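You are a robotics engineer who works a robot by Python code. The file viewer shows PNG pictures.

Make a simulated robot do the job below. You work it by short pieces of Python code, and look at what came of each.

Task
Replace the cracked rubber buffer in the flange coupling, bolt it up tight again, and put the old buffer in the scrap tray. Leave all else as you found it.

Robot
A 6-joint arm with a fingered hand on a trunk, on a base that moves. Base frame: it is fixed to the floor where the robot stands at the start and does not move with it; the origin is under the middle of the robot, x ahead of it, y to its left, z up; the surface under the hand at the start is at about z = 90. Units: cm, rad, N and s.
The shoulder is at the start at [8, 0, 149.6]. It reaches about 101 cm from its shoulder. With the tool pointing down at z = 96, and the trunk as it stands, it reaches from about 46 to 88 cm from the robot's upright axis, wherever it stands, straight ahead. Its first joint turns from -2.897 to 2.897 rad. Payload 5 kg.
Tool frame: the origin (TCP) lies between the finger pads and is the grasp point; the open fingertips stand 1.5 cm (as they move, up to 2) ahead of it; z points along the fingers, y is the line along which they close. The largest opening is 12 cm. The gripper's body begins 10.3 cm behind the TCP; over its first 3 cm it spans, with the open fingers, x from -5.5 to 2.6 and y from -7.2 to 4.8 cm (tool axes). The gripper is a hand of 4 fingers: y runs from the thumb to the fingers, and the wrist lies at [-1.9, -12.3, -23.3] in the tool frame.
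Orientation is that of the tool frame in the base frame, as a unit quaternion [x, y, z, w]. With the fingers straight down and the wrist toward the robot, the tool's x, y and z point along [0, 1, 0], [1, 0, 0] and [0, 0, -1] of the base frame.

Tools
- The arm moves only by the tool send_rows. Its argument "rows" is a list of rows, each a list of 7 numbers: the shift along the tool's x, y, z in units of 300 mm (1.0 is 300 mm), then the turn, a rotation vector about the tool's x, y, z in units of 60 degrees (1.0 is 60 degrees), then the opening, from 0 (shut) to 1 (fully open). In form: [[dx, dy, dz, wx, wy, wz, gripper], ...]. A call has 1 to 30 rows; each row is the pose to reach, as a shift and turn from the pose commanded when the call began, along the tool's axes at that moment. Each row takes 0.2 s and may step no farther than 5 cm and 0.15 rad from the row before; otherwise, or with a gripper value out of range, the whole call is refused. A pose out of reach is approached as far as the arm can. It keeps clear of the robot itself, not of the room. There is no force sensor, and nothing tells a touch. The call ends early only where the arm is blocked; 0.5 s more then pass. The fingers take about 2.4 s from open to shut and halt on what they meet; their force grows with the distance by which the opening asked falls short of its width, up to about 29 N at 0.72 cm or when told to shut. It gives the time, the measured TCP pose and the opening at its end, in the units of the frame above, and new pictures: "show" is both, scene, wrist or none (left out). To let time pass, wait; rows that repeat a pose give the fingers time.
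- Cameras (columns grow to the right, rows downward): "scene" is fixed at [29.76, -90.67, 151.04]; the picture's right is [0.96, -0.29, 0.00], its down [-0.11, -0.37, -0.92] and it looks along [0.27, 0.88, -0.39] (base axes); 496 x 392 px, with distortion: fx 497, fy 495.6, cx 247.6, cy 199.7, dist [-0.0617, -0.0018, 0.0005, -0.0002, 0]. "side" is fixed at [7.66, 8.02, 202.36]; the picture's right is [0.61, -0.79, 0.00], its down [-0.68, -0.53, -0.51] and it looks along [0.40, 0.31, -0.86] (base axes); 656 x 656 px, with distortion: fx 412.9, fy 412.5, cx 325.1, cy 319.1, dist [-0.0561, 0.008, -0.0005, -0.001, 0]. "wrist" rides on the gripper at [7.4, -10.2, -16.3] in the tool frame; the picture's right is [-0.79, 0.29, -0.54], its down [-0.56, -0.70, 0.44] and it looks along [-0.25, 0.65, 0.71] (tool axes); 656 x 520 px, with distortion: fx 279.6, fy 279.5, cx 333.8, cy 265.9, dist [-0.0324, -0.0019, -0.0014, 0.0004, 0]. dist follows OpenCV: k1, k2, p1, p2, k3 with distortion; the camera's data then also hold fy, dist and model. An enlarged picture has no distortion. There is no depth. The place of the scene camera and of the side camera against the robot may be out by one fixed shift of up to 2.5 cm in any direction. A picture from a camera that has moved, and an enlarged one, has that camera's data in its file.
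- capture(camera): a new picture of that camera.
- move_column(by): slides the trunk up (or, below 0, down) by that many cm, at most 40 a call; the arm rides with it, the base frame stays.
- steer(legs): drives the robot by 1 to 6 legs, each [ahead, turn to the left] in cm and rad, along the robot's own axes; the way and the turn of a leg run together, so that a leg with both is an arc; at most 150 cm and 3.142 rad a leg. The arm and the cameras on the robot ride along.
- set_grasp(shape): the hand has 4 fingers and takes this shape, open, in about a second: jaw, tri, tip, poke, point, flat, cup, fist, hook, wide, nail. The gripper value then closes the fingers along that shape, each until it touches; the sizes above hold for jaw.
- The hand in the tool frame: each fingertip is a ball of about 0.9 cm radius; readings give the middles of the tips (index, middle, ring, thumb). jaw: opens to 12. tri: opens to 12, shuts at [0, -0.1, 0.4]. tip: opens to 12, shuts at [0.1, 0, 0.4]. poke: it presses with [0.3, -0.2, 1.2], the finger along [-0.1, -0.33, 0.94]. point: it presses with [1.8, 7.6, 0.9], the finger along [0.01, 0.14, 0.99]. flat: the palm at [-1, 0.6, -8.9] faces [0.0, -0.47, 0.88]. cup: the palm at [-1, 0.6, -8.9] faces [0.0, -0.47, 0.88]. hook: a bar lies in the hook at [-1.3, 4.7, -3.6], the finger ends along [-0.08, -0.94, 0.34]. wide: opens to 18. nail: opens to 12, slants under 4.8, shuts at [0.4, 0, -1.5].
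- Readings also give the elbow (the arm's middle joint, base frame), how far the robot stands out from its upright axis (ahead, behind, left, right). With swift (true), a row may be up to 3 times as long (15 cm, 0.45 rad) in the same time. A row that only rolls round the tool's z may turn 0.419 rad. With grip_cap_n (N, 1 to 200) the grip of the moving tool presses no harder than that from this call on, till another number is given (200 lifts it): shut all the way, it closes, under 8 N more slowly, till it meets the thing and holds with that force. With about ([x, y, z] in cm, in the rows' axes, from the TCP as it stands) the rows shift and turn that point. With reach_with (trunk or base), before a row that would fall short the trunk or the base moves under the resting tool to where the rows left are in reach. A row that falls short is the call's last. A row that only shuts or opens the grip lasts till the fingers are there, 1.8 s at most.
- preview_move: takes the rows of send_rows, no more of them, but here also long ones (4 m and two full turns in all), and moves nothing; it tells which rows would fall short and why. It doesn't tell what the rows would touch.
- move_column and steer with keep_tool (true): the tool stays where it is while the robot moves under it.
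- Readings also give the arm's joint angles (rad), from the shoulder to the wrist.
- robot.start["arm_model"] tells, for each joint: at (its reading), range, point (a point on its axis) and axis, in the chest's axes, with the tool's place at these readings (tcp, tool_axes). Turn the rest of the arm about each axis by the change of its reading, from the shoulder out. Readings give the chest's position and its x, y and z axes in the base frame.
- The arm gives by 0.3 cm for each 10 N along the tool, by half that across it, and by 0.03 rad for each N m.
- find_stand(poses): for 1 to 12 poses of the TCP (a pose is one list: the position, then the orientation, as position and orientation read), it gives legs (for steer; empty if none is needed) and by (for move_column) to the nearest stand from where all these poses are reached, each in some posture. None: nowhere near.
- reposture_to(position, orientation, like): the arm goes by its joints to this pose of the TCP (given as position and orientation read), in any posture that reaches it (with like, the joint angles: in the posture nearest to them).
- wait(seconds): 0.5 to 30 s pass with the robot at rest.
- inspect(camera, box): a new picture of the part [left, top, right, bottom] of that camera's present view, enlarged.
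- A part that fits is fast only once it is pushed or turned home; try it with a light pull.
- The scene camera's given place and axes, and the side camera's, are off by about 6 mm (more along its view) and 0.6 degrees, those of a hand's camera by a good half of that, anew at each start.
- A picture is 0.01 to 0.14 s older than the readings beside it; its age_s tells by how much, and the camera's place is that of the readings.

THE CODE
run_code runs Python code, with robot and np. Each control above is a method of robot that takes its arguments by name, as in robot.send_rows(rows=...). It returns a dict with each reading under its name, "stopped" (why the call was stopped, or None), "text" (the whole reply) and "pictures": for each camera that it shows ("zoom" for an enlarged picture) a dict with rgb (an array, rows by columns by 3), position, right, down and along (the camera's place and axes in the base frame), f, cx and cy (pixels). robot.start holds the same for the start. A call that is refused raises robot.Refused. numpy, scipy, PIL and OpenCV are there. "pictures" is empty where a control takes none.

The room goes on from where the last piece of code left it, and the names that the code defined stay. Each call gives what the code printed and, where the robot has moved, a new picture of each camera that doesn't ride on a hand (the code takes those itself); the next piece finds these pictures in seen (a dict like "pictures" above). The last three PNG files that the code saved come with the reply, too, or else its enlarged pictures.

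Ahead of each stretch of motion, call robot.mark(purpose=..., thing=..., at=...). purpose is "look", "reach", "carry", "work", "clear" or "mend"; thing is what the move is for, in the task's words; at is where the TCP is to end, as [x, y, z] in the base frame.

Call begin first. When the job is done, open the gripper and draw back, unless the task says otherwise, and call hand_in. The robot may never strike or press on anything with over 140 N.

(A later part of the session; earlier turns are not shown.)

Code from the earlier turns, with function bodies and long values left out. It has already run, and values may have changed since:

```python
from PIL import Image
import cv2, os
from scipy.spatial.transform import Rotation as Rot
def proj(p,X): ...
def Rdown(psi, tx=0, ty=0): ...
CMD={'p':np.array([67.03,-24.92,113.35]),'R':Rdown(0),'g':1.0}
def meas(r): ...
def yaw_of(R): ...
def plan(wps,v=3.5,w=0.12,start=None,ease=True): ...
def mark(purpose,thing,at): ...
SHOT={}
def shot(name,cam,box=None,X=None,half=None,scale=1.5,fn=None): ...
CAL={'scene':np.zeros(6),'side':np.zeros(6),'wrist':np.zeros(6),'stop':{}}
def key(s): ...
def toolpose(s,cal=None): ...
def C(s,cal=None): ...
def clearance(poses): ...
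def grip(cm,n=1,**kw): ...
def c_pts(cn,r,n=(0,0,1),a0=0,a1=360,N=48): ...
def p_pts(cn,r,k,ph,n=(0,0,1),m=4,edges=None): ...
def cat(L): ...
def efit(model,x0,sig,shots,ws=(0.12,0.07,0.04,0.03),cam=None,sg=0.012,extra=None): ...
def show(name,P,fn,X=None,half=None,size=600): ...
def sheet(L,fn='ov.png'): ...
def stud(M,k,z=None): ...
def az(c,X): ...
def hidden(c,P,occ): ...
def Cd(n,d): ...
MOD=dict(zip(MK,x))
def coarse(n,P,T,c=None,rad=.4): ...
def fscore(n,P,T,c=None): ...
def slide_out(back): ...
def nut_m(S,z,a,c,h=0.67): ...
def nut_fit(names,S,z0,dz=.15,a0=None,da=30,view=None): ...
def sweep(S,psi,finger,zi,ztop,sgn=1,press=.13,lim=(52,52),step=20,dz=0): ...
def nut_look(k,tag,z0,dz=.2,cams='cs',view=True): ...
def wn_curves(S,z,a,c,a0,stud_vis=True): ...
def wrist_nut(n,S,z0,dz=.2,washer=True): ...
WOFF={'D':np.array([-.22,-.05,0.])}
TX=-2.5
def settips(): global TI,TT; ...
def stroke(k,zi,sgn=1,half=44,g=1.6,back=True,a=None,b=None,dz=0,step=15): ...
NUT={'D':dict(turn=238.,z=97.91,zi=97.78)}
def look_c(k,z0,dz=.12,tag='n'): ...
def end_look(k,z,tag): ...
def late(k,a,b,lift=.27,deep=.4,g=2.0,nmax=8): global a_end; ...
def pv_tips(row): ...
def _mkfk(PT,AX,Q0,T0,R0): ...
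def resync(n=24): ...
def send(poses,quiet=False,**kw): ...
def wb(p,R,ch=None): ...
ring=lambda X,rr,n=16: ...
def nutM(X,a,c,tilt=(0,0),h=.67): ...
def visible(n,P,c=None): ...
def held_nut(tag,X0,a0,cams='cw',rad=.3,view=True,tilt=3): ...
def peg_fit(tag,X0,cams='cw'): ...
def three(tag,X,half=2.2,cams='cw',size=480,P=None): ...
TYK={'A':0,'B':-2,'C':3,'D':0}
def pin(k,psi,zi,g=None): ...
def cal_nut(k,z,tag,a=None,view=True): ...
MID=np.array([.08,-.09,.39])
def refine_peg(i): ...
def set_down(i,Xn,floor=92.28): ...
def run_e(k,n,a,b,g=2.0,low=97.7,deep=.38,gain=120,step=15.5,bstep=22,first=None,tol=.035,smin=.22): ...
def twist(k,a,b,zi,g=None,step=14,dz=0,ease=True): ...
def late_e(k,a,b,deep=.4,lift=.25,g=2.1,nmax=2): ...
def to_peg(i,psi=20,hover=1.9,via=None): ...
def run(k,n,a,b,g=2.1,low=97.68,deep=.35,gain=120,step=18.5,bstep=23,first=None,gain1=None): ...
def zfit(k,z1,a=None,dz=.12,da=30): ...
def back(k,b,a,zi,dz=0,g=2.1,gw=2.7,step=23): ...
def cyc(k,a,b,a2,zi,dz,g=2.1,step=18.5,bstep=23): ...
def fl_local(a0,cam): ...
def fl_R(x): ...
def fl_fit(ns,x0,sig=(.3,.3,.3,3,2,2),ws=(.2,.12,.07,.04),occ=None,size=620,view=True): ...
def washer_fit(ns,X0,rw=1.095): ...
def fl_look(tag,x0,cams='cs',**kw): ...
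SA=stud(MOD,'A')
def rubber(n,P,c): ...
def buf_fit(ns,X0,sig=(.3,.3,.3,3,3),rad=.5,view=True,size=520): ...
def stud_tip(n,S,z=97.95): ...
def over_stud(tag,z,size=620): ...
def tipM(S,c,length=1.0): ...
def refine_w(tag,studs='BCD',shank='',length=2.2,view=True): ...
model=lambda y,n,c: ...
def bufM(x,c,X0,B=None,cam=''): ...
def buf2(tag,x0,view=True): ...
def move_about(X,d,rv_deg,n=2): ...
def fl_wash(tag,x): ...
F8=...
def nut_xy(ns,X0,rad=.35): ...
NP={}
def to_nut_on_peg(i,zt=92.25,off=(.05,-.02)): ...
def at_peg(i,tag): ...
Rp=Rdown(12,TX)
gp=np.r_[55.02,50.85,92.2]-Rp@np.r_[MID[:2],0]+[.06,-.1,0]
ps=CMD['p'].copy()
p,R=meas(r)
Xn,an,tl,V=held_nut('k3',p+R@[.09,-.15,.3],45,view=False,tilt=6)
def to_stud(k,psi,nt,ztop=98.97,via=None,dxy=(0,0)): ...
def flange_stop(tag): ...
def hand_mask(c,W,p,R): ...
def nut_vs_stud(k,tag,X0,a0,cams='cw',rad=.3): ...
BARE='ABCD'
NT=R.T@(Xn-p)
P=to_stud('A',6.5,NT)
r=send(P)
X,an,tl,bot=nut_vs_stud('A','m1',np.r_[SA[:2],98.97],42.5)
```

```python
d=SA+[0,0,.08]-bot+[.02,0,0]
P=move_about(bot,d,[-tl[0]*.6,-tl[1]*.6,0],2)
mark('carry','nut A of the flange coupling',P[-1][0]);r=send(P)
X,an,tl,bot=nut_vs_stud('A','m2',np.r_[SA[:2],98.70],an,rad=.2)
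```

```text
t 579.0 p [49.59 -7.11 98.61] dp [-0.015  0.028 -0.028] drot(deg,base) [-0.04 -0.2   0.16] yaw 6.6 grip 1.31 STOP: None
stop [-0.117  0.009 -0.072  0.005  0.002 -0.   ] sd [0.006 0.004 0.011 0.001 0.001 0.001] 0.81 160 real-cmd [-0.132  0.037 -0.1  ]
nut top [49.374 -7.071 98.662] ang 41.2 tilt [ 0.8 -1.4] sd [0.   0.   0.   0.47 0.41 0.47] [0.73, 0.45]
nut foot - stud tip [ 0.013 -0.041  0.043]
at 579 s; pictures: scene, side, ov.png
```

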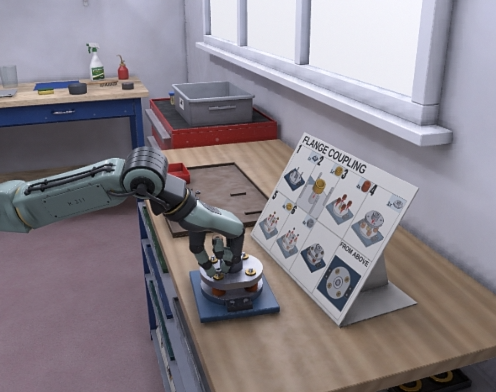

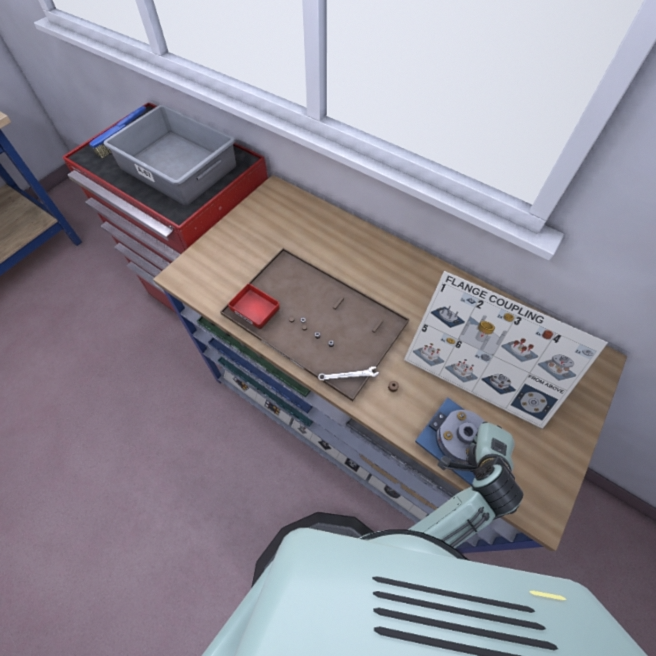

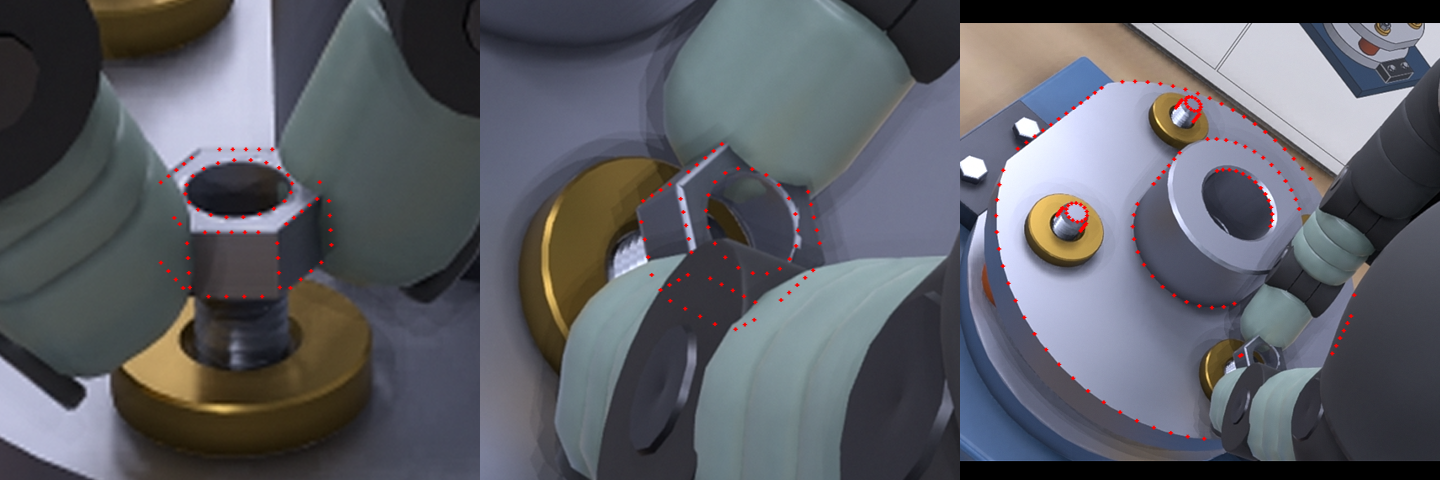

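```python
ps=CMD['p'].copy()
mark('carry','nut A of the flange coupling',ps+[0,0,-.42])
r=send([(ps+[0,.03,-z],CMD['R'],0) for z in(.2,.42)]);print(r['fingertips'])
X,an,tl,bot=nut_vs_stud('A','m3',np.r_[SA[:2],98.33],an,rad=.2)
```

```text
t 579.7 p [49.64 -7.15 98.33] dp [ 0.035 -0.042  0.112] drot(deg,base) [-0.03 -0.37 -0.  ] yaw 6.5 grip 1.31 STOP: None
[[0.19, 1.22, 0.4], [-1.1, -0.26, -6.69], [-3.26, -0.52, -7.67], [0.02, -1.53, 0.26]]
stop [ 0.017 -0.058 -0.058  0.006  0.001 -0.   ] sd [0.006 0.003 0.011 0.001 0.001 0.001] 0.8 160 real-cmd [ 0.053 -0.1    0.055]
nut top [49.396 -7.042 98.464] ang 41.2 tilt [-0.6 -1.9] sd [0.   0.   0.   0.45 0.3  0.43] [0.75, 0.47]
nut foot - stud tip [ 0.041 -0.029 -0.155]
at 580 s; pictures: scene, side, ov.png
```

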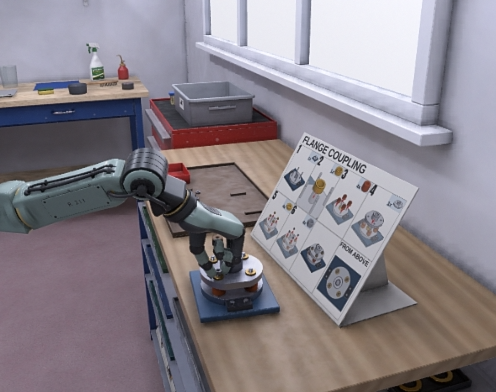

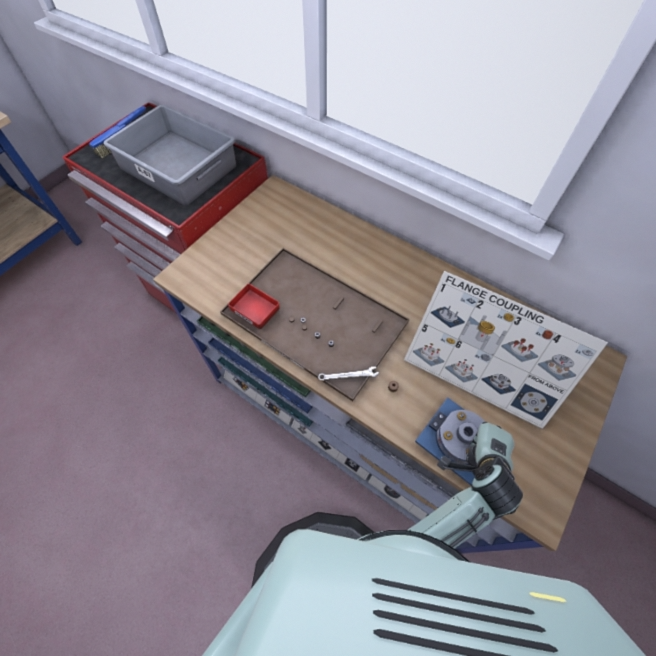

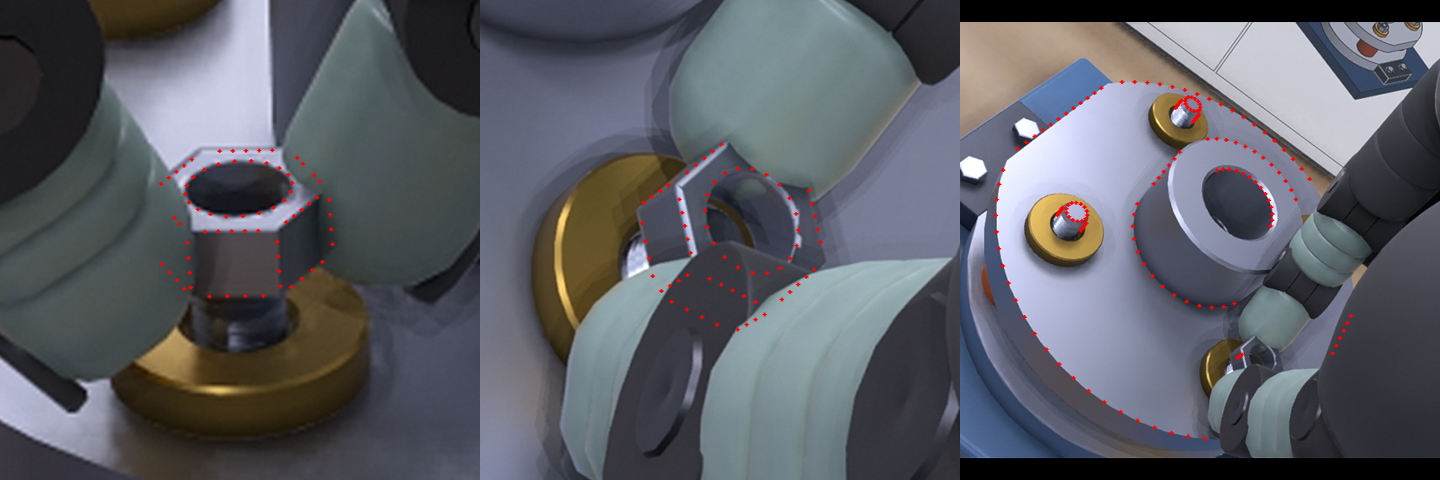

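```python
def in_tool(tag,X):
    p,R=toolpose(SHOT['wF'+tag]);return R.T@(X-p)
nt=in_tool('m3',X);print(nt)
def spin(axis,deg,dz=0,step=12,shift=(0,0)):
    p_,R_=CMD['p'].copy(),CMD['R'].copy();n=max(2,int(np.ceil(abs(deg)/step+.8)));w=np.ones(n);w[0]=.7;w[-1]=.5;out=[]
    for f in np.cumsum(w)/w.sum():
        Q=Rot.from_euler('z',deg*f,degrees=True).as_matrix();out.append((axis+Q@(p_-axis)+np.r_[shift,dz]*f,Q@R_,CMD['g']))
    return out
AXC=CMD['p']+CMD['R']@nt;print(AXC-SA)
P=spin(AXC,-55,dz=0,shift=(-.04,0),step=11)
mark('work','nut A of the flange coupling',P[-1][0]);r=send(P,grip_cap_n=7);print(r['fingertips'])
X,an,tl,bot=nut_vs_stud('A','m4',np.r_[SA[:2],98.42],(an-55)%60,rad=.2)
```

```text
[ 0.197 -0.233 -0.198]
[-0.033  0.079  0.461]
t 581.2 p [49.39 -7.21 98.24] dp [0.073 0.04  0.022] drot(deg,base) [-0.01 -0.28 -0.27] yaw -48.8 grip 1.09 STOP: None
[[0.19, 1.22, 0.4], [-1.1, -0.29, -6.89], [-3.3, -0.44, -7.83], [-0.05, -1.47, 0.33]]
stop [ 0.099 -0.149 -0.086 -0.    -0.003  0.008] sd [0.003 0.004 0.008 0.001 0.001 0.001] 0.78 198 real-cmd [ 0.172 -0.109 -0.064]
nut top [49.378 -7.012 98.312] ang 49.3 tilt [-1.3  0.1] sd [0.   0.   0.   0.43 0.36 0.45] [0.64, 0.43]
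nut foot - stud tip [-0.001 -0.006 -0.306]
at 581 s; pictures: scene, side, ov.png
```

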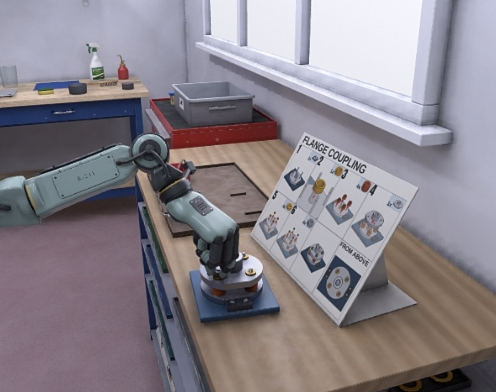

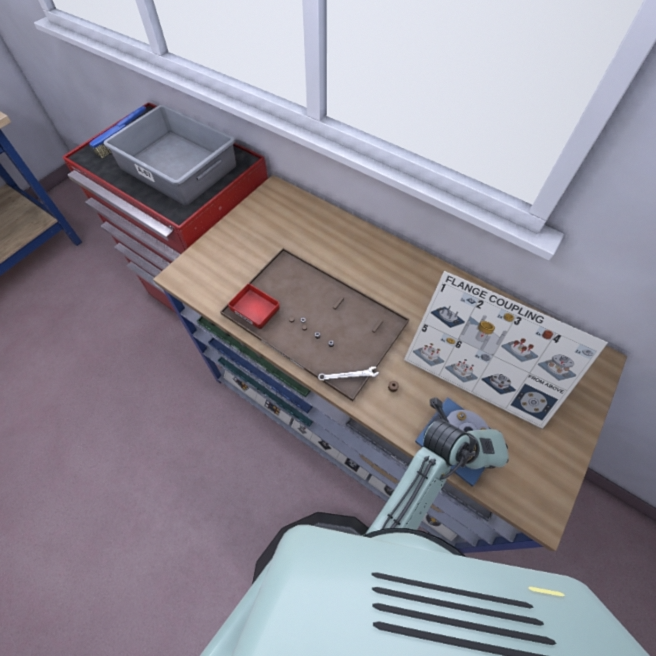

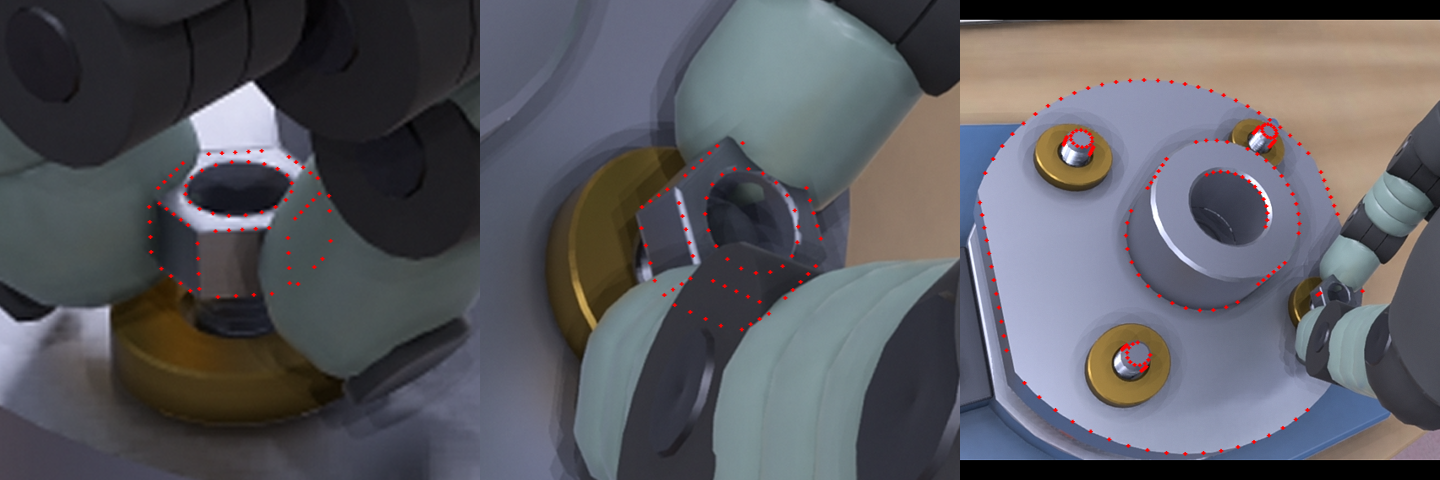

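```python
P=spin(AXC+[-.04,0,0],-50,dz=.2,step=14)
mark('work','nut A of the flange coupling',P[-1][0]);r=send(P,grip_cap_n=9);print(r['fingertips'])
def wrist_z(k,tag,z0,dz=.2):
    S=stud(MOD,k);three(tag,np.r_[S[:2],z0-.2],cams='w');v=flange_stop(tag);n='w'+tag
    res=nut_fit([n],S,z0,dz);print('wrist fit',res)
    return res,[show(n,nut_m(S,res[0],res[1],C(n))[0][::2],None,X=np.r_[S[:2],z0-.3],half=2,size=480),v]
BARE='BCD';res,V=wrist_z('A','m5',98.35,.25);sheet(V)
```

```text
t 582.5 p [49.11 -7.06 98.23] dp [ 0.035  0.09  -0.188] drot(deg,base) [-0.2  -0.   -0.21] yaw -98.7 grip 0.99 STOP: None
[[0.29, 1.02, 0.51], [-1.04, -0.32, -6.94], [-3.3, -0.44, -7.83], [0.12, -1.61, 0.29]]
stop [-0.098 -0.124 -0.111 -0.005 -0.003  0.005] sd [0.003 0.003 0.008 0.001 0.001 0.001] 0.84 189 real-cmd [-0.063 -0.035 -0.299]
wrist fit (98.283, 3.0, 0.31)
at 582 s; pictures: scene, side, ov.png
```

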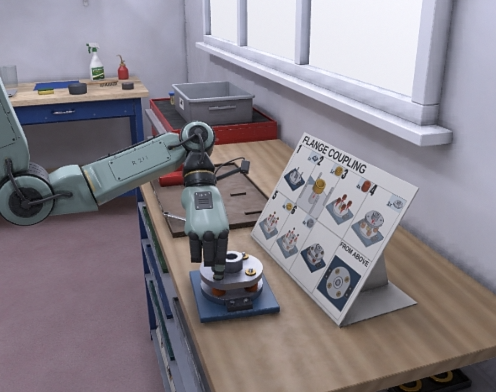

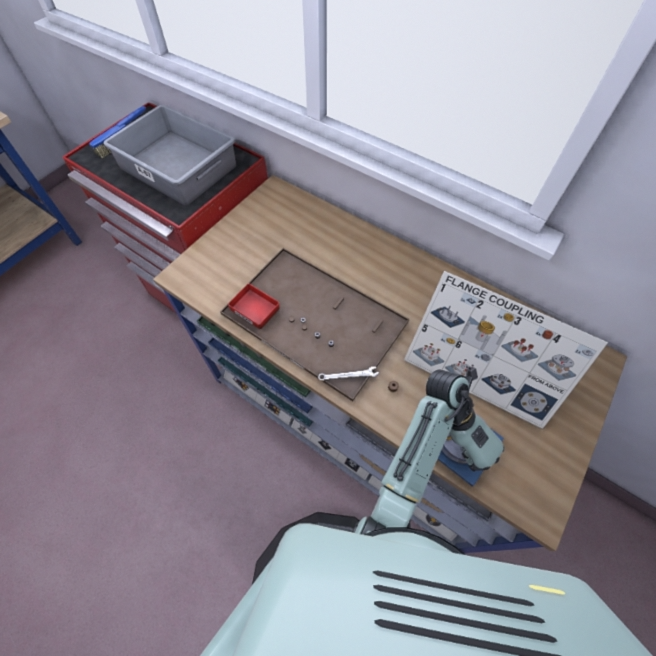

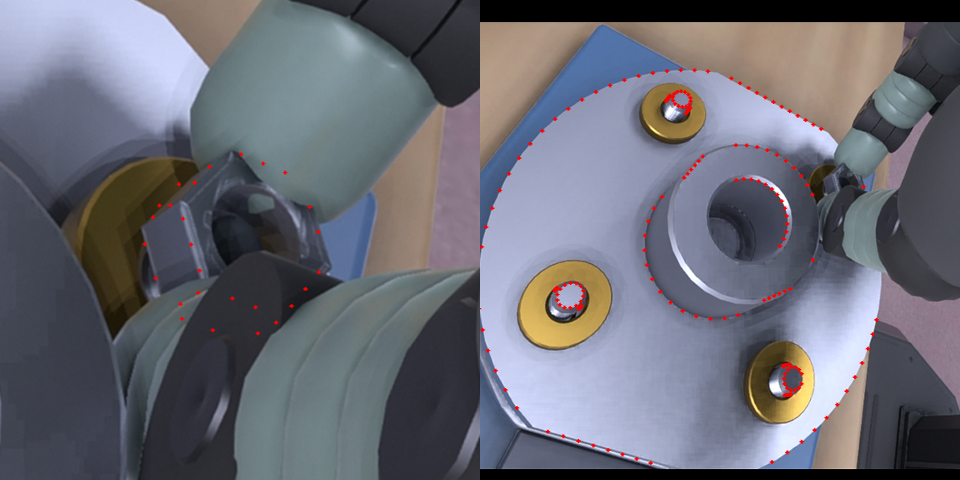

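```python
def rejoin(k,a,zi,g=2.1):
    """open, then swing from the present pose to the stroke's start"""
    y=yaw_of(CMD['R']);s=np.sign(a-y)
    return [(CMD['p'],CMD['R'],g/12),pin(k,y+7*s,zi,g+.3)]+back(k,y+7*s,a,zi,g=g)
NUT['A']=dict(z=98.29,zi=97.95,turn=0.)
P=rejoin('A',8,97.95);mark('work','nut A of the flange coupling',P[-1][0]);r=send(P,grip_cap_n=10)
res,v=zfit('A',98.29);print(res);NUT['A']['z']=res[0]
run('A',4,8,-99,low=97.8,deep=.33)
```

```text
t 585.8 p [49.57 -7.21 98.57] dp [ 0.149 -0.15   0.226] drot(deg,base) [ 0.2  -0.74 -0.05] yaw 7.9 grip 2.31 STOP: None
(98.308, 0.0, 0.72)
t 591.3 pred z 98.266 fit (98.268, 0.0, 0.73) dp [-0.04 -0.15  0.15] [0.15, 1.82, 0.36] [0.04, -1.95, 0.33]
t 597.1 pred z 98.226 fit (98.225, 58.5, 0.73) dp [ 0.1  -0.25  0.05] [0.15, 1.85, 0.53] [0.04, -1.95, 0.33]
t 602.8 pred z 98.184 fit (98.188, 12.0, 0.75) dp [-0.03 -0.17  0.21] [0.1, 2.0, 0.53] [-0.02, -2.13, 0.44]
t 608.6 pred z 98.145 fit (98.16, 58.5, 0.73) dp [-0.   -0.18  0.23] [0.16, 1.88, 0.47] [-0.03, -2.09, 0.34]
at 609 s; pictures: scene, side, ov.png
```

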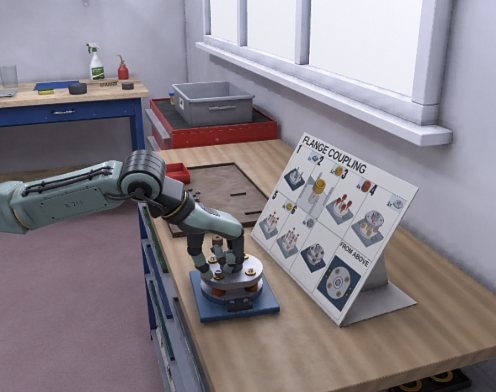

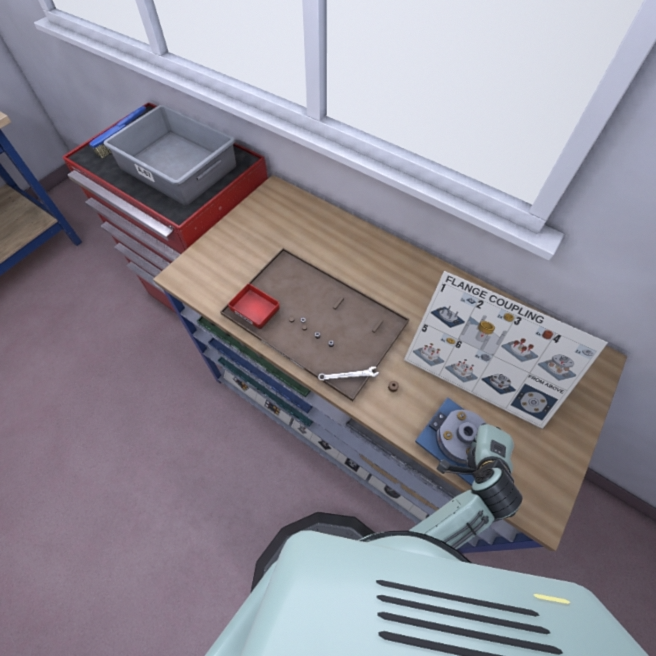

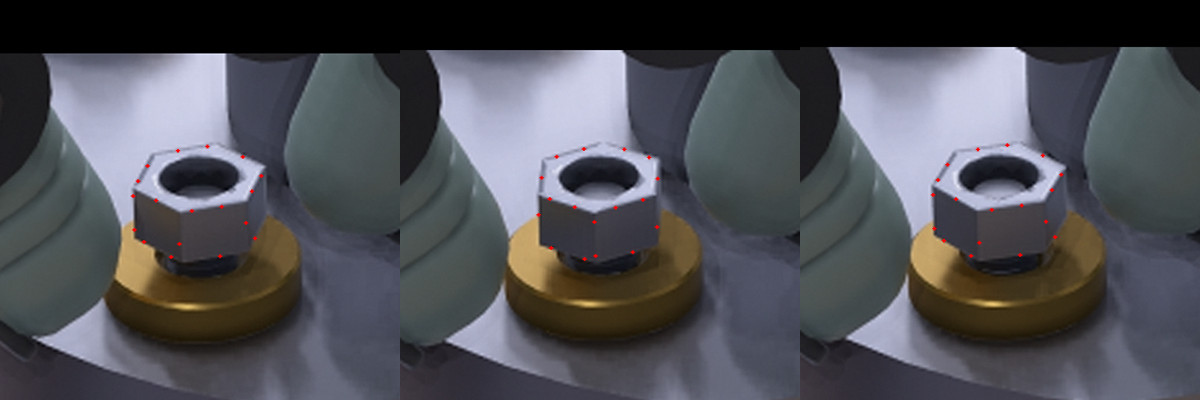

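```python
def run_down(k,a,b,zstop,nmax=10,low=97.8,deep=.33,g=1.9):
    N=NUT[k];V=[]
    for j in range(nmax):
        if N['z']<zstop: break
        z1=N['z']-.04;zi1=max(low,z1-deep)
        P=[(CMD['p'],CMD['R'],0)]+twist(k,a,b,N['zi'],0,step=18.5,dz=max(low,N['zi']-.04)-N['zi'])
        zi=max(low,N['zi']-.04);P+=[pin(k,b,zi,2.1)]+back(k,b,a,zi,dz=zi1-zi,g=g);N['zi']=zi1
        mark('work','nut %s of the flange coupling'%k,P[-1][0])
        r=send(P,quiet=True);res,v=zfit(k,z1);V.append(v)
        print('t',r['time_s'],'fit',res,'dz %.3f'%(res[0]-N['z']),'dp',(np.array(r['position'])-CMD['p']).round(2),r['fingertips'][0],r['fingertips'][3])
        if res[2]<.35: print('unsure');N['z']=z1;break
        dz=res[0]-N['z'];N['z']=res[0];N['a']=res[1]
        if dz>-.01: print('no progress');break
    if V: sheet(V[-3:])
NUT['A']['z']=98.16
run_down('A',8,-99,97.9)
```

```text
t 614.4 fit (98.124, 15.0, 0.73) dz -0.036 dp [-0.1  -0.24  0.19] [0.16, 1.88, 0.47] [-0.01, -2.18, 0.39]
t 620.1 fit (98.091, 54.0, 0.33) dz -0.033 dp [ 0.01 -0.16  0.24] [0.18, 1.34, 0.31] [0.12, -1.27, 0.15]
unsure
at 620 s; pictures: scene, side, ov.png
```

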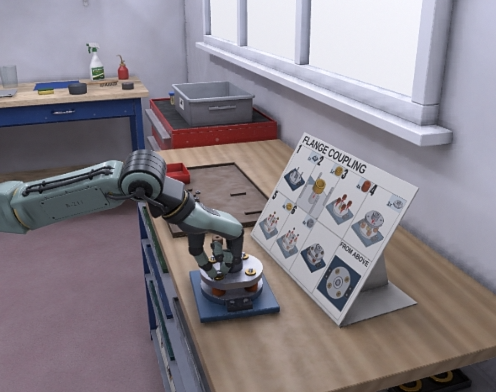

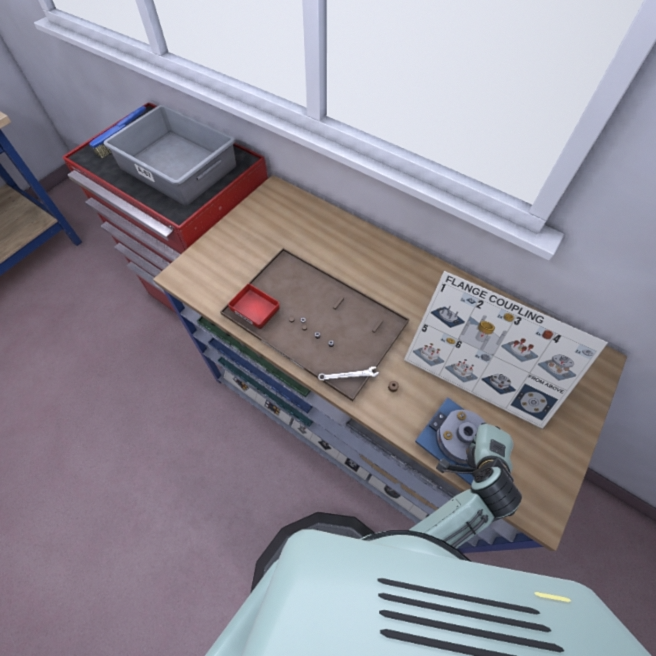

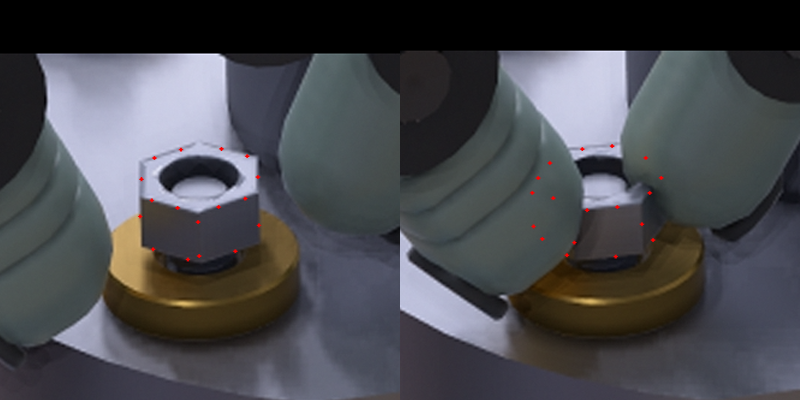

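```python
def run_down(k,a,b,zstop,nmax=10,low=97.8,deep=.33,g=2.1):
    N=NUT[k];V=[]
    for j in range(nmax):
        if N['z']<zstop: break
        z1=N['z']-.038;zi1=max(low,z1-deep);a0=round(yaw_of(CMD['R']),1)
        P=[(CMD['p'],CMD['R'],0)]+twist(k,a0,b,N['zi'],0,step=18.5,dz=max(low,N['zi']-.04)-N['zi'])
        zi=max(low,N['zi']-.04);P+=[pin(k,b,zi,g)]+twist(k,b,a,zi,g,step=23,dz=zi1-zi);N['zi']=zi1
        mark('work','nut %s of the flange coupling'%k,P[-1][0])
        r=send(P,quiet=True);res,v=zfit(k,z1);V.append(v)
        print('t',r['time_s'],'fit',res,'dz %.3f'%(res[0]-N['z']),'dp',(np.array(r['position'])-CMD['p']).round(2),r['fingertips'][0],r['fingertips'][3])
        if res[2]<.22: print('unsure');N['z']=z1;break
        dz=res[0]-N['z'];N['z']=res[0];N['a']=res[1]
        if dz>-.008: print('no progress');break
    if V: sheet(V[-3:])
NUT['A']['z']=98.091;WOFF['A']=np.array([.04,-.06,0])
run_down('A',6.5,-101.5,97.9,low=97.82)
```

```text
t 625.3 fit (98.053, 0.0, 0.73) dz -0.038 dp [-0.02 -0.22  0.25] [0.08, 1.9, 0.53] [0.02, -1.96, 0.28]
t 631.0 fit (98.01, 57.0, 0.72) dz -0.043 dp [ 0.03 -0.25  0.26] [0.08, 1.9, 0.53] [0.05, -1.97, 0.33]
t 637.2 fit (97.966, 55.5, 0.75) dz -0.044 dp [ 0.04 -0.26  0.24] [0.08, 1.9, 0.53] [-0.12, -2.01, 0.4]
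t 642.9 fit (97.921, 57.0, 0.74) dz -0.045 dp [ 0.07 -0.25  0.27] [0.08, 1.9, 0.53] [0.06, -2.09, 0.42]
t 648.7 fit (97.887, 58.5, 0.69) dz -0.034 dp [ 0.05 -0.23  0.25] [0.08, 1.9, 0.53] [0.06, -2.09, 0.42]
at 649 s; pictures: scene, side, ov.png
```

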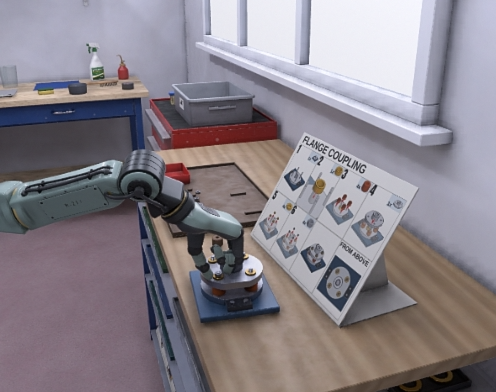

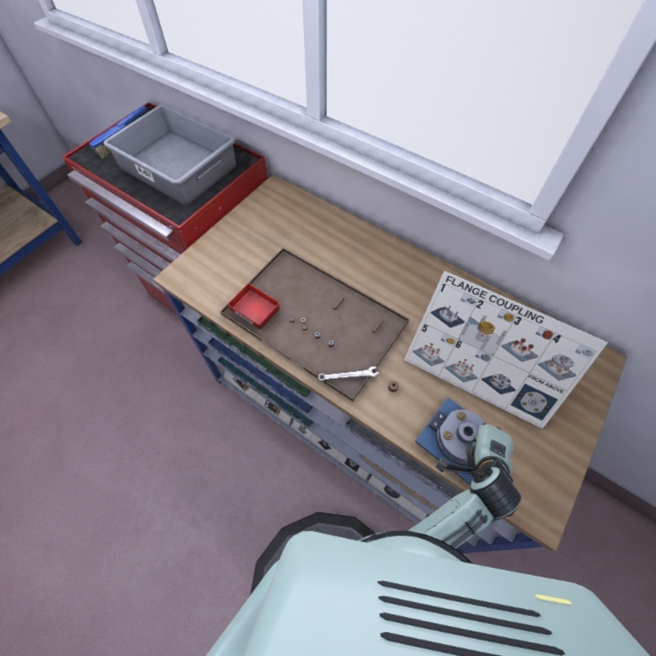

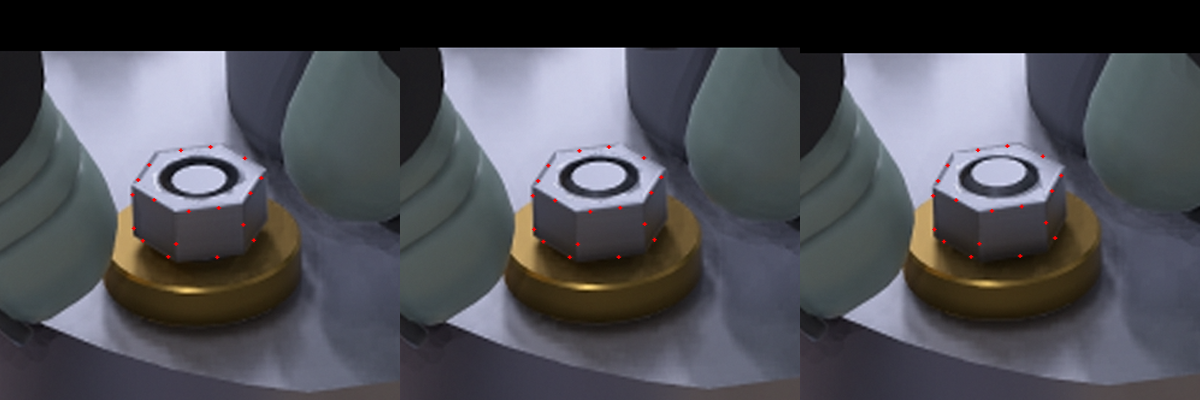

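```python
def last_stroke(k,b,a2,zi=None,g=2.1):
    N=NUT[k];zi=zi or N['zi'];a0=round(yaw_of(CMD['R']),1)
    P=[(CMD['p'],CMD['R'],0)]+twist(k,a0,b,N['zi'],0,step=15,dz=zi-N['zi']);N['zi']=zi
    mark('work','nut %s of the flange coupling'%k,P[-1][0])
    r=send(P);print(r['fingertips'][0],r['fingertips'][3])
    r=send([pin(k,b,zi,g)]+twist(k,b,a2,zi,g,step=23))
    res,v=zfit(k,97.85,dz=.08);print(res);N['z']=res[0];N['a']=res[1]
    sheet([cv2.resize(v,(480,480))]+three('ls',np.r_[stud(MOD,k)[:2],97.6],half=2,cams='sw'))
last_stroke('A',-101.5,-42)
```

```text
t 651.7 p [49.27 -7.07 98.47] dp [ 0.025 -0.054  0.256] drot(deg,base) [ 0.19 -0.04  0.25] yaw -101.3 grip 0.9 STOP: None
[0.31, 1.25, 0.37] [-0.09, -1.32, 0.34]
t 653.8 p [49.38 -7.03 98.22] dp [0.042 0.039 0.006] drot(deg,base) [0.06 0.14 0.05] yaw -41.9 grip 2.29 STOP: None
(97.853, 0.0, 0.68)
at 654 s; pictures: scene, side, ov.png
```

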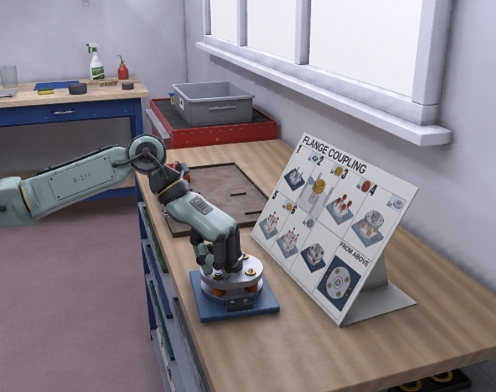

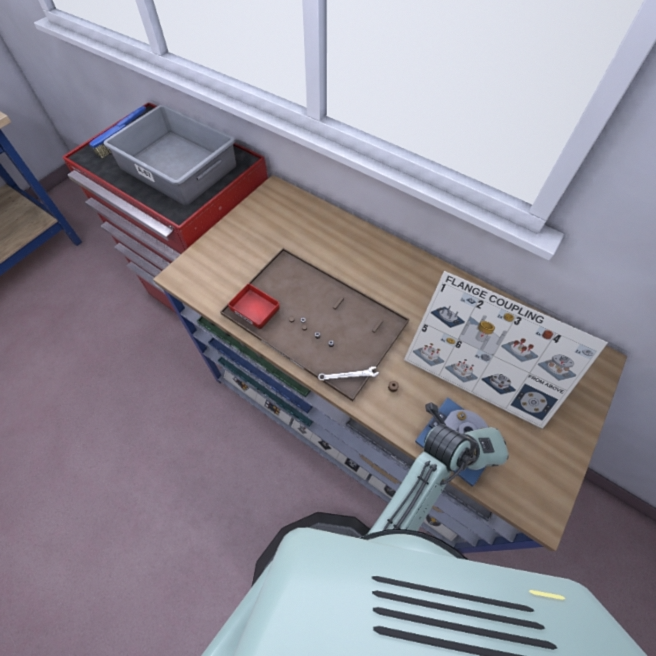

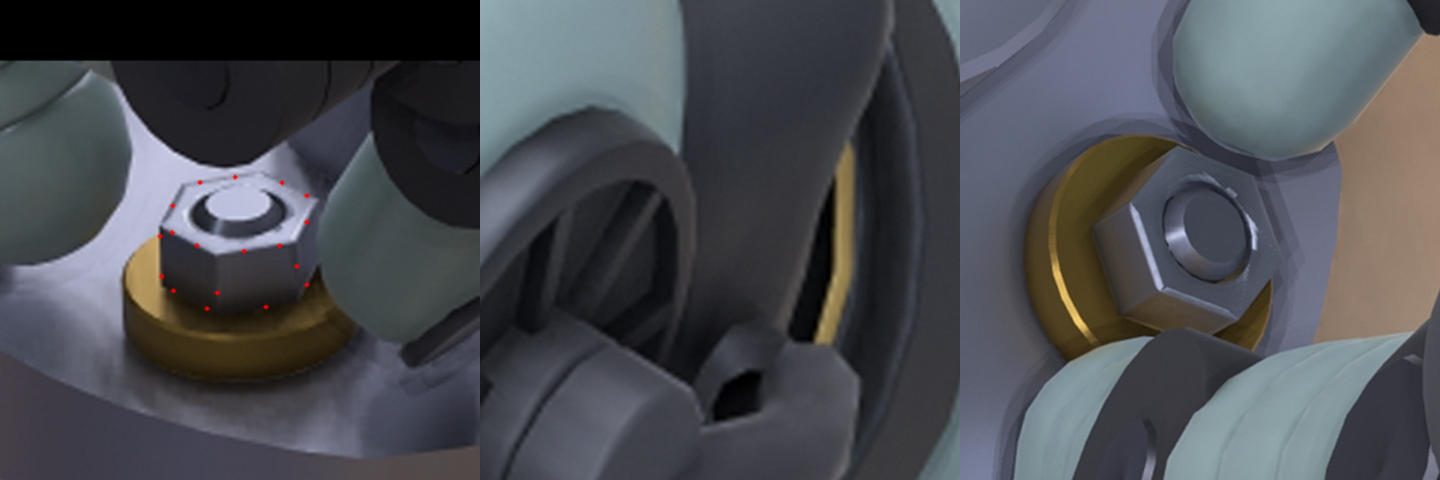

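```python
def fine_z(n,k,z0,a0,view=None):
    """height of the nut's top against the stud's top (97.95), from one wrist picture"""
    S=stud(MOD,k);c=C(n);X=np.r_[S[:2],z0]
    P,T=cat([nut_m(S,z0,a0,c),c_pts(S,.30,N=20)]);m=visible(n,P,c);d,_=coarse(n,P[m],T[m],c,rad=.35)
    b=az(c,S);s=SHOT[n];p,R=toolpose(s)
    def parts(x):
        o=np.r_[S[:2],0]+d+x[0]*c['right']+x[1]*c['down']
        far=[i for i in range(6) if np.cos(np.radians(a0+30+60*i-b))<-.1];near=[i for i in range(6) if np.cos(np.radians(a0+30+60*i-b))>.35]
        return [c_pts(o+[0,0,97.95],x[4],N=40),p_pts(o+[0,0,x[2]-.03],x[5],6,a0+x[3],m=8,edges=far),p_pts(o+[0,0,x[2]-.64],x[5],6,a0+x[3],m=8,edges=near)]
    x0=np.array([0,0,z0,0,.30,.745]);P=cat(parts(x0))[0];m=visible(n,P,c)
    model=lambda x,n,c_:tuple(v[m] for v in cat(parts(x)))
    x,sd=efit(model,x0,[.1,.1,.05,3,.01,.01],[n],ws=(.05,.03,.02),sg=.005)
    if view is not None: view.append(show(n,model(x,n,c)[0],None,X=X+d,half=1.1,size=380))
    return round(float(x[2]),4),round(float((a0+x[3])%60),1),round(float(sd[2]),4),x[4:].round(3)
V=[]
for n,k,turn,a0 in(('wa1','A',68,4.5),('wc1','C',63,.5),('wb1','B',63,0),('wd21','D',118,54),('wd23','D',119,55.5),('wd25','D',153,30),('wd26','D',239,55.5),('wb2','B',270,27),('wls','A',20,0)):
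    z=97.83+turn/360*.125;f=fine_z(n,k,z,a0,V);print(n,turn,f,'-> tight at %.4f'%(f[0]-turn/360*.125))
Image.fromarray(np.vstack([np.hstack(V[:4]),np.hstack(V[5:9])])).save('ov.png')
```

```text
wa1 68 (97.8837, 3.2, 0.0034, array([0.299, 0.761])) -> tight at 97.8601
wc1 63 (97.8752, 1.3, 0.0032, array([0.3  , 0.768])) -> tight at 97.8533
wb1 63 (97.8519, 0.0, 0.05, array([0.3  , 0.745])) -> tight at 97.8300
wd21 118 (97.8932, 55.0, 0.0026, array([0.299, 0.762])) -> tight at 97.8522
wd23 119 (97.8868, 55.4, 0.004, array([0.301, 0.764])) -> tight at 97.8455
wd25 153 (97.9083, 29.8, 0.003, array([0.3  , 0.766])) -> tight at 97.8552
wd26 239 (97.9394, 54.6, 0.0033, array([0.302, 0.769])) -> tight at 97.8564
wb2 270 (97.9857, 33.2, 0.0143, array([0.289, 0.735])) -> tight at 97.8919
wls 20 (97.858, 1.1, 0.0049, array([0.317, 0.758])) -> tight at 97.8511
at 654 s; pictures: ov.png
```

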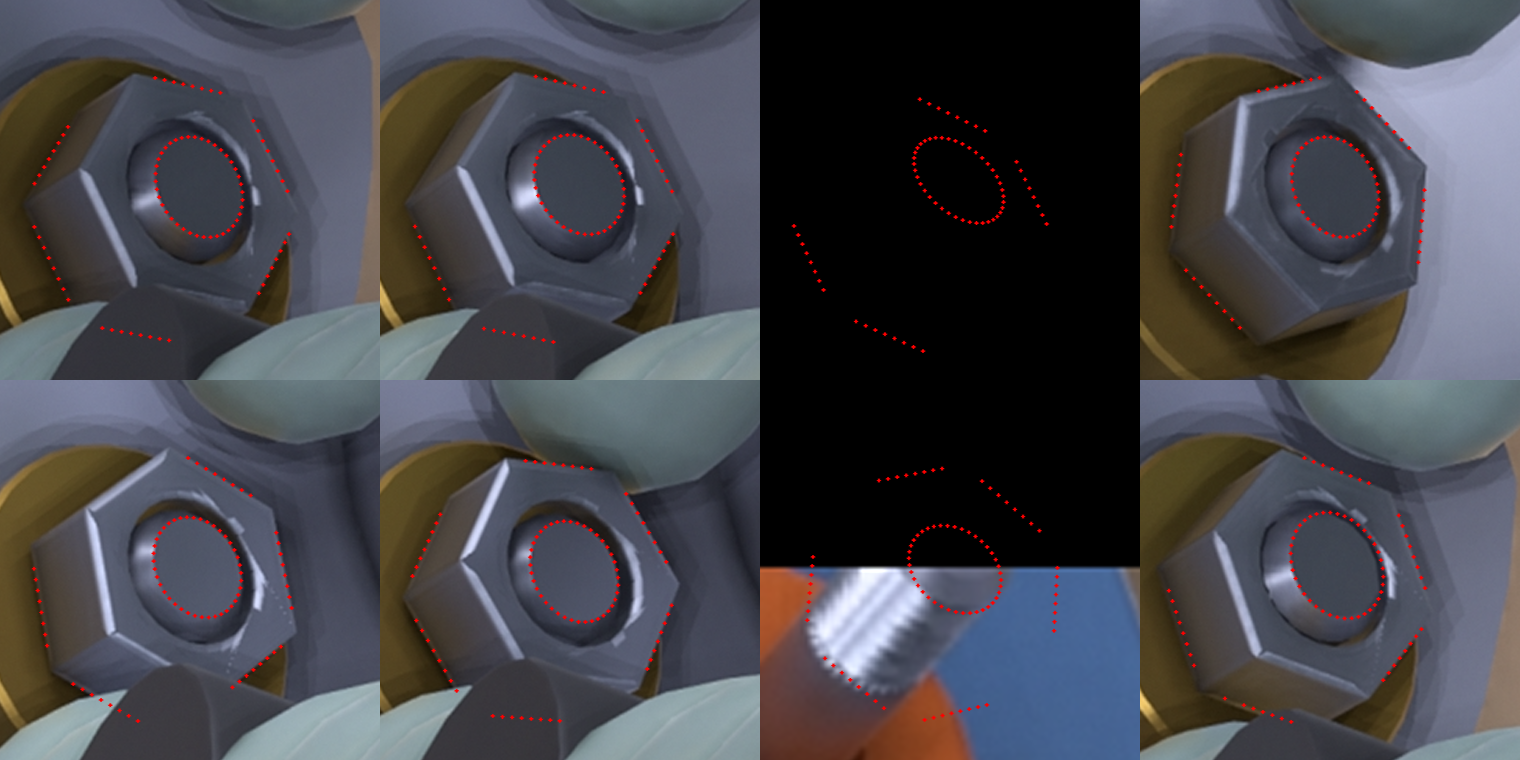

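```python
def fine_z(n,k,z0,a0,view=None,occ=None):
    S=stud(MOD,k);c=C(n);X=np.r_[S[:2],z0]
    P,T=cat([nut_m(S,z0,a0,c),c_pts(S,.30,N=20)]);m=visible(n,P,c);d,_=coarse(n,P[m],T[m],c,rad=.35)
    b=az(c,S);s=SHOT[n];p,R=toolpose(s)
    def parts(x):
        o=np.r_[S[:2],0]+d+x[0]*c['right']+x[1]*c['down']
        far=[i for i in range(6) if np.cos(np.radians(a0+30+60*i-b))<-.1];near=[i for i in range(6) if np.cos(np.radians(a0+30+60*i-b))>.35]
        return [c_pts(o+[0,0,97.95],.30,a0=b-105,a1=b+105,N=40),p_pts(o+[0,0,x[2]-.03],x[4],6,a0+x[3],m=10,edges=far),p_pts(o+[0,0,x[2]-.64],x[4],6,a0+x[3],m=10,edges=near)]
    x0=np.array([0,0,z0,0,.764]);P=cat(parts(x0))[0];m=visible(n,P,c)
    if s['r'].get('shape')=='tip':
        K=p+R@np.array([0,-2.95,-1.9]);v=P-c['position'];v/=np.linalg.norm(v,axis=1)[:,None]
    model=lambda x,n,c_:tuple(v[m] for v in cat(parts(x)))
    x,sd=efit(model,x0,[.1,.1,.05,3,.002],[n],ws=(.05,.03,.02),sg=.005)
    if view is not None: view.append(show(n,model(x,n,c)[0],None,X=X+d,half=1.1,size=380))
    return round(float(x[2]),4),round(float((a0+x[3])%60),1),round(float(sd[2]),4)
V=[]
for n,k,turn,a0 in(('wa1','A',68,4.5),('wc1','C',63,.5),('wd21','D',118,54),('wd23','D',119,55.5),('wd25','D',153,30),('wd26','D',239,55.5)):
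    z=97.85+turn/360*.125;f=fine_z(n,k,z,a0,V);print(n,turn,f,'-> tight at %.4f'%(f[0]-turn/360*.125))
for hf in(2.,2.5,3.):
    shot('wls','wrist',X=np.r_[SA[:2],97.6],half=hf,fn='t');print('now',fine_z('wls','A',97.86,1,V))
os.remove('t.png');sheet([V[0]]+V[-3:])
```

```text
wa1 68 (97.8788, 3.1, 0.003) -> tight at 97.8552
wc1 63 (97.8736, 1.2, 0.0031) -> tight at 97.8517
wd21 118 (97.8909, 55.1, 0.0025) -> tight at 97.8499
wd23 119 (97.888, 55.4, 0.0043) -> tight at 97.8467
wd25 153 (97.9064, 29.8, 0.0031) -> tight at 97.8533
wd26 239 (97.9432, 54.6, 0.0034) -> tight at 97.8602
now (97.8667, 1.5, 0.0032)
now (97.8607, 1.2, 0.0029)
now (97.8611, 1.0, 0.0033)
at 654 s; pictures: ov.png
```

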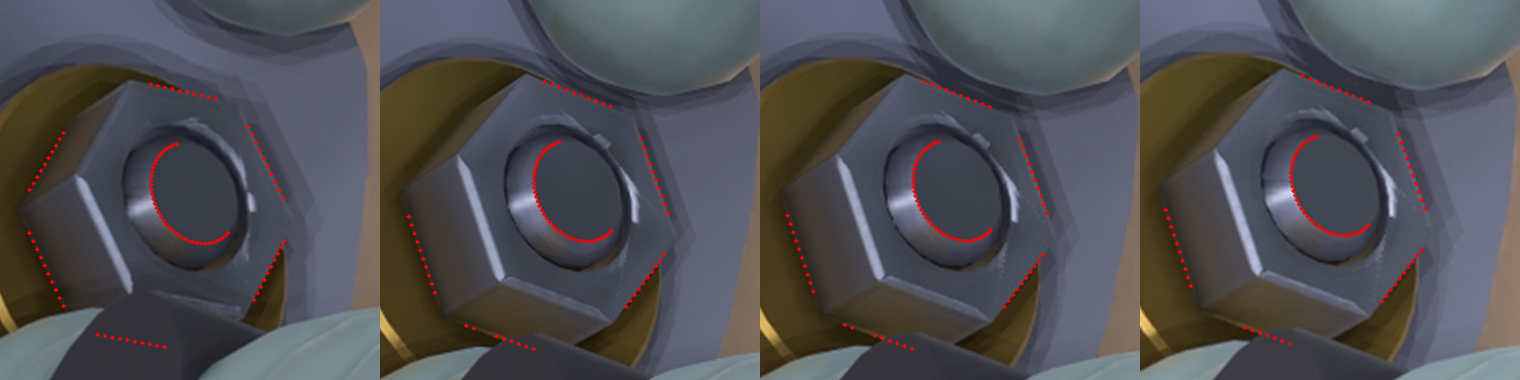

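```python
zi=97.82
P=[(CMD['p'],CMD['R'],0)]+twist('A',-42,-84,zi,0,step=11)
mark('work','nut A of the flange coupling',P[-1][0])
r=send(P);print(r['fingertips'][0],r['fingertips'][3])
r=send([pin('A',-84,zi,2.1)]+twist('A',-84,-48,zi,2.1,step=20))
res,v=zfit('A',97.85,dz=.08);print(res);V=[]
def fine_now(k,a,z=97.86,V=None,n=3):
    out=[]
    for hf in(2.2,2.6,3.)[:n]:
        shot('wls','wrist',X=np.r_[stud(MOD,k)[:2],97.6],half=hf,fn='t');out.append(fine_z('wls',k,z,a,V))
    os.remove('t.png');o=np.array(out);print(k,'fine',o[:,0].round(4),'angle',o[:,1],'turn above old tight %.0f'%((o[:,0].mean()-97.853)/.125*360));return o[:,0].mean(),o[-1,1]
fine_now('A',res[1],V=V);sheet([cv2.resize(v,(380,380)),V[-1]])
```

```text
t 656.5 p [49.1  -7.09 98.57] dp [-0.166 -0.049  0.356] drot(deg,base) [-0.02  0.01 -0.38] yaw -84.4 grip 1.0 STOP: None
[0.22, 1.31, 0.55] [-0.19, -1.3, 0.28]
t 658.4 p [49.36 -6.96 98.29] dp [0.033 0.108 0.076] drot(deg,base) [-0.29  0.24  0.08] yaw -47.9 grip 2.05 STOP: None
(97.833, 36.0, 0.62)
A fine [97.857 97.855 97.853] angle [38.4 38.3 38.4] turn above old tight 6
at 658 s; pictures: scene, side, ov.png
```

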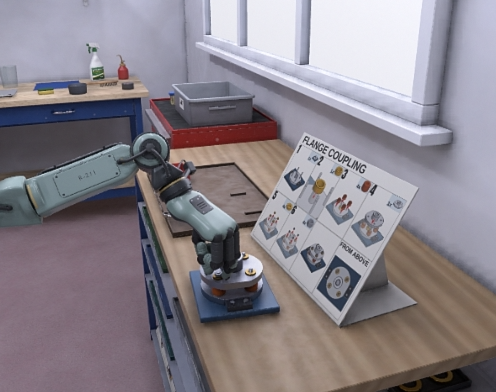

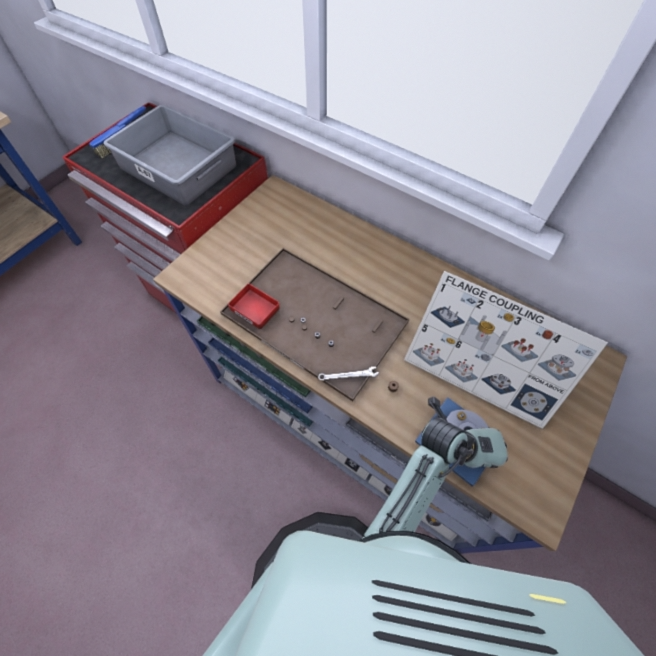

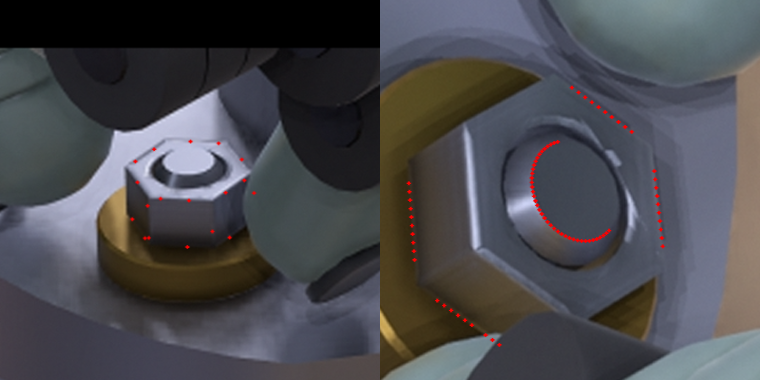

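```python
SEAT={'A':38.4}
def fetch(i,k,zt=92.25,off=(.04,-.08),via=None):
    gp,Rp,f=to_nut_on_peg(i,zt,off);ps=CMD['p'].copy()
    W=via or [(ps+[0,0,1.7],None,2.3),(ps+[0,2.5,3.3],f(.1),None)]
    P=plan(W+[((53.2,max(14,ps[1]+12),101.2),f(.5),None),(gp+[0,-5,4.2],f(.93),2.2),(gp+[0,-.2,1.9],Rp,2.2),(gp,Rp,2.2)],v=[1.2]+[2.6]*(len(W)-1)+[4.3,4.3,2.5,1],w=.14)
    clearance(P);mark('reach','nut %s of the flange coupling'%k,gp)
    r=send(P,grip_cap_n=5);print(r['fingertips']);return at_peg(i,'k1')
fetch(1,'C')
```

```text
clear wrist/hand/cam [27.181  6.33  24.793] ik err 0.0 q end [-0.833  0.39   0.     1.155 -0.362 -0.942  0.591]
t 662.5 p [55.16 45.8  92.27] dp [-0.072  0.028  0.016] drot(deg,base) [-0.01 -0.22  0.24] yaw 21.2 grip 2.18 STOP: None
[[0.11, 1.96, 0.53], [-1.2, -0.57, -5.58], [-3.27, -0.8, -6.64], [0.06, -2.2, 0.43]]
nut top [55.002 45.735 92.053] ang 53.9 tilt [-0. -0.] sd [0.  0.  0.  0.6 0.1 0.1] [0.49, 0.6]
in tool [-0.003 -0.181  0.209] want [ 0.08 -0.09]
at 663 s; pictures: scene, side, ov.png
```

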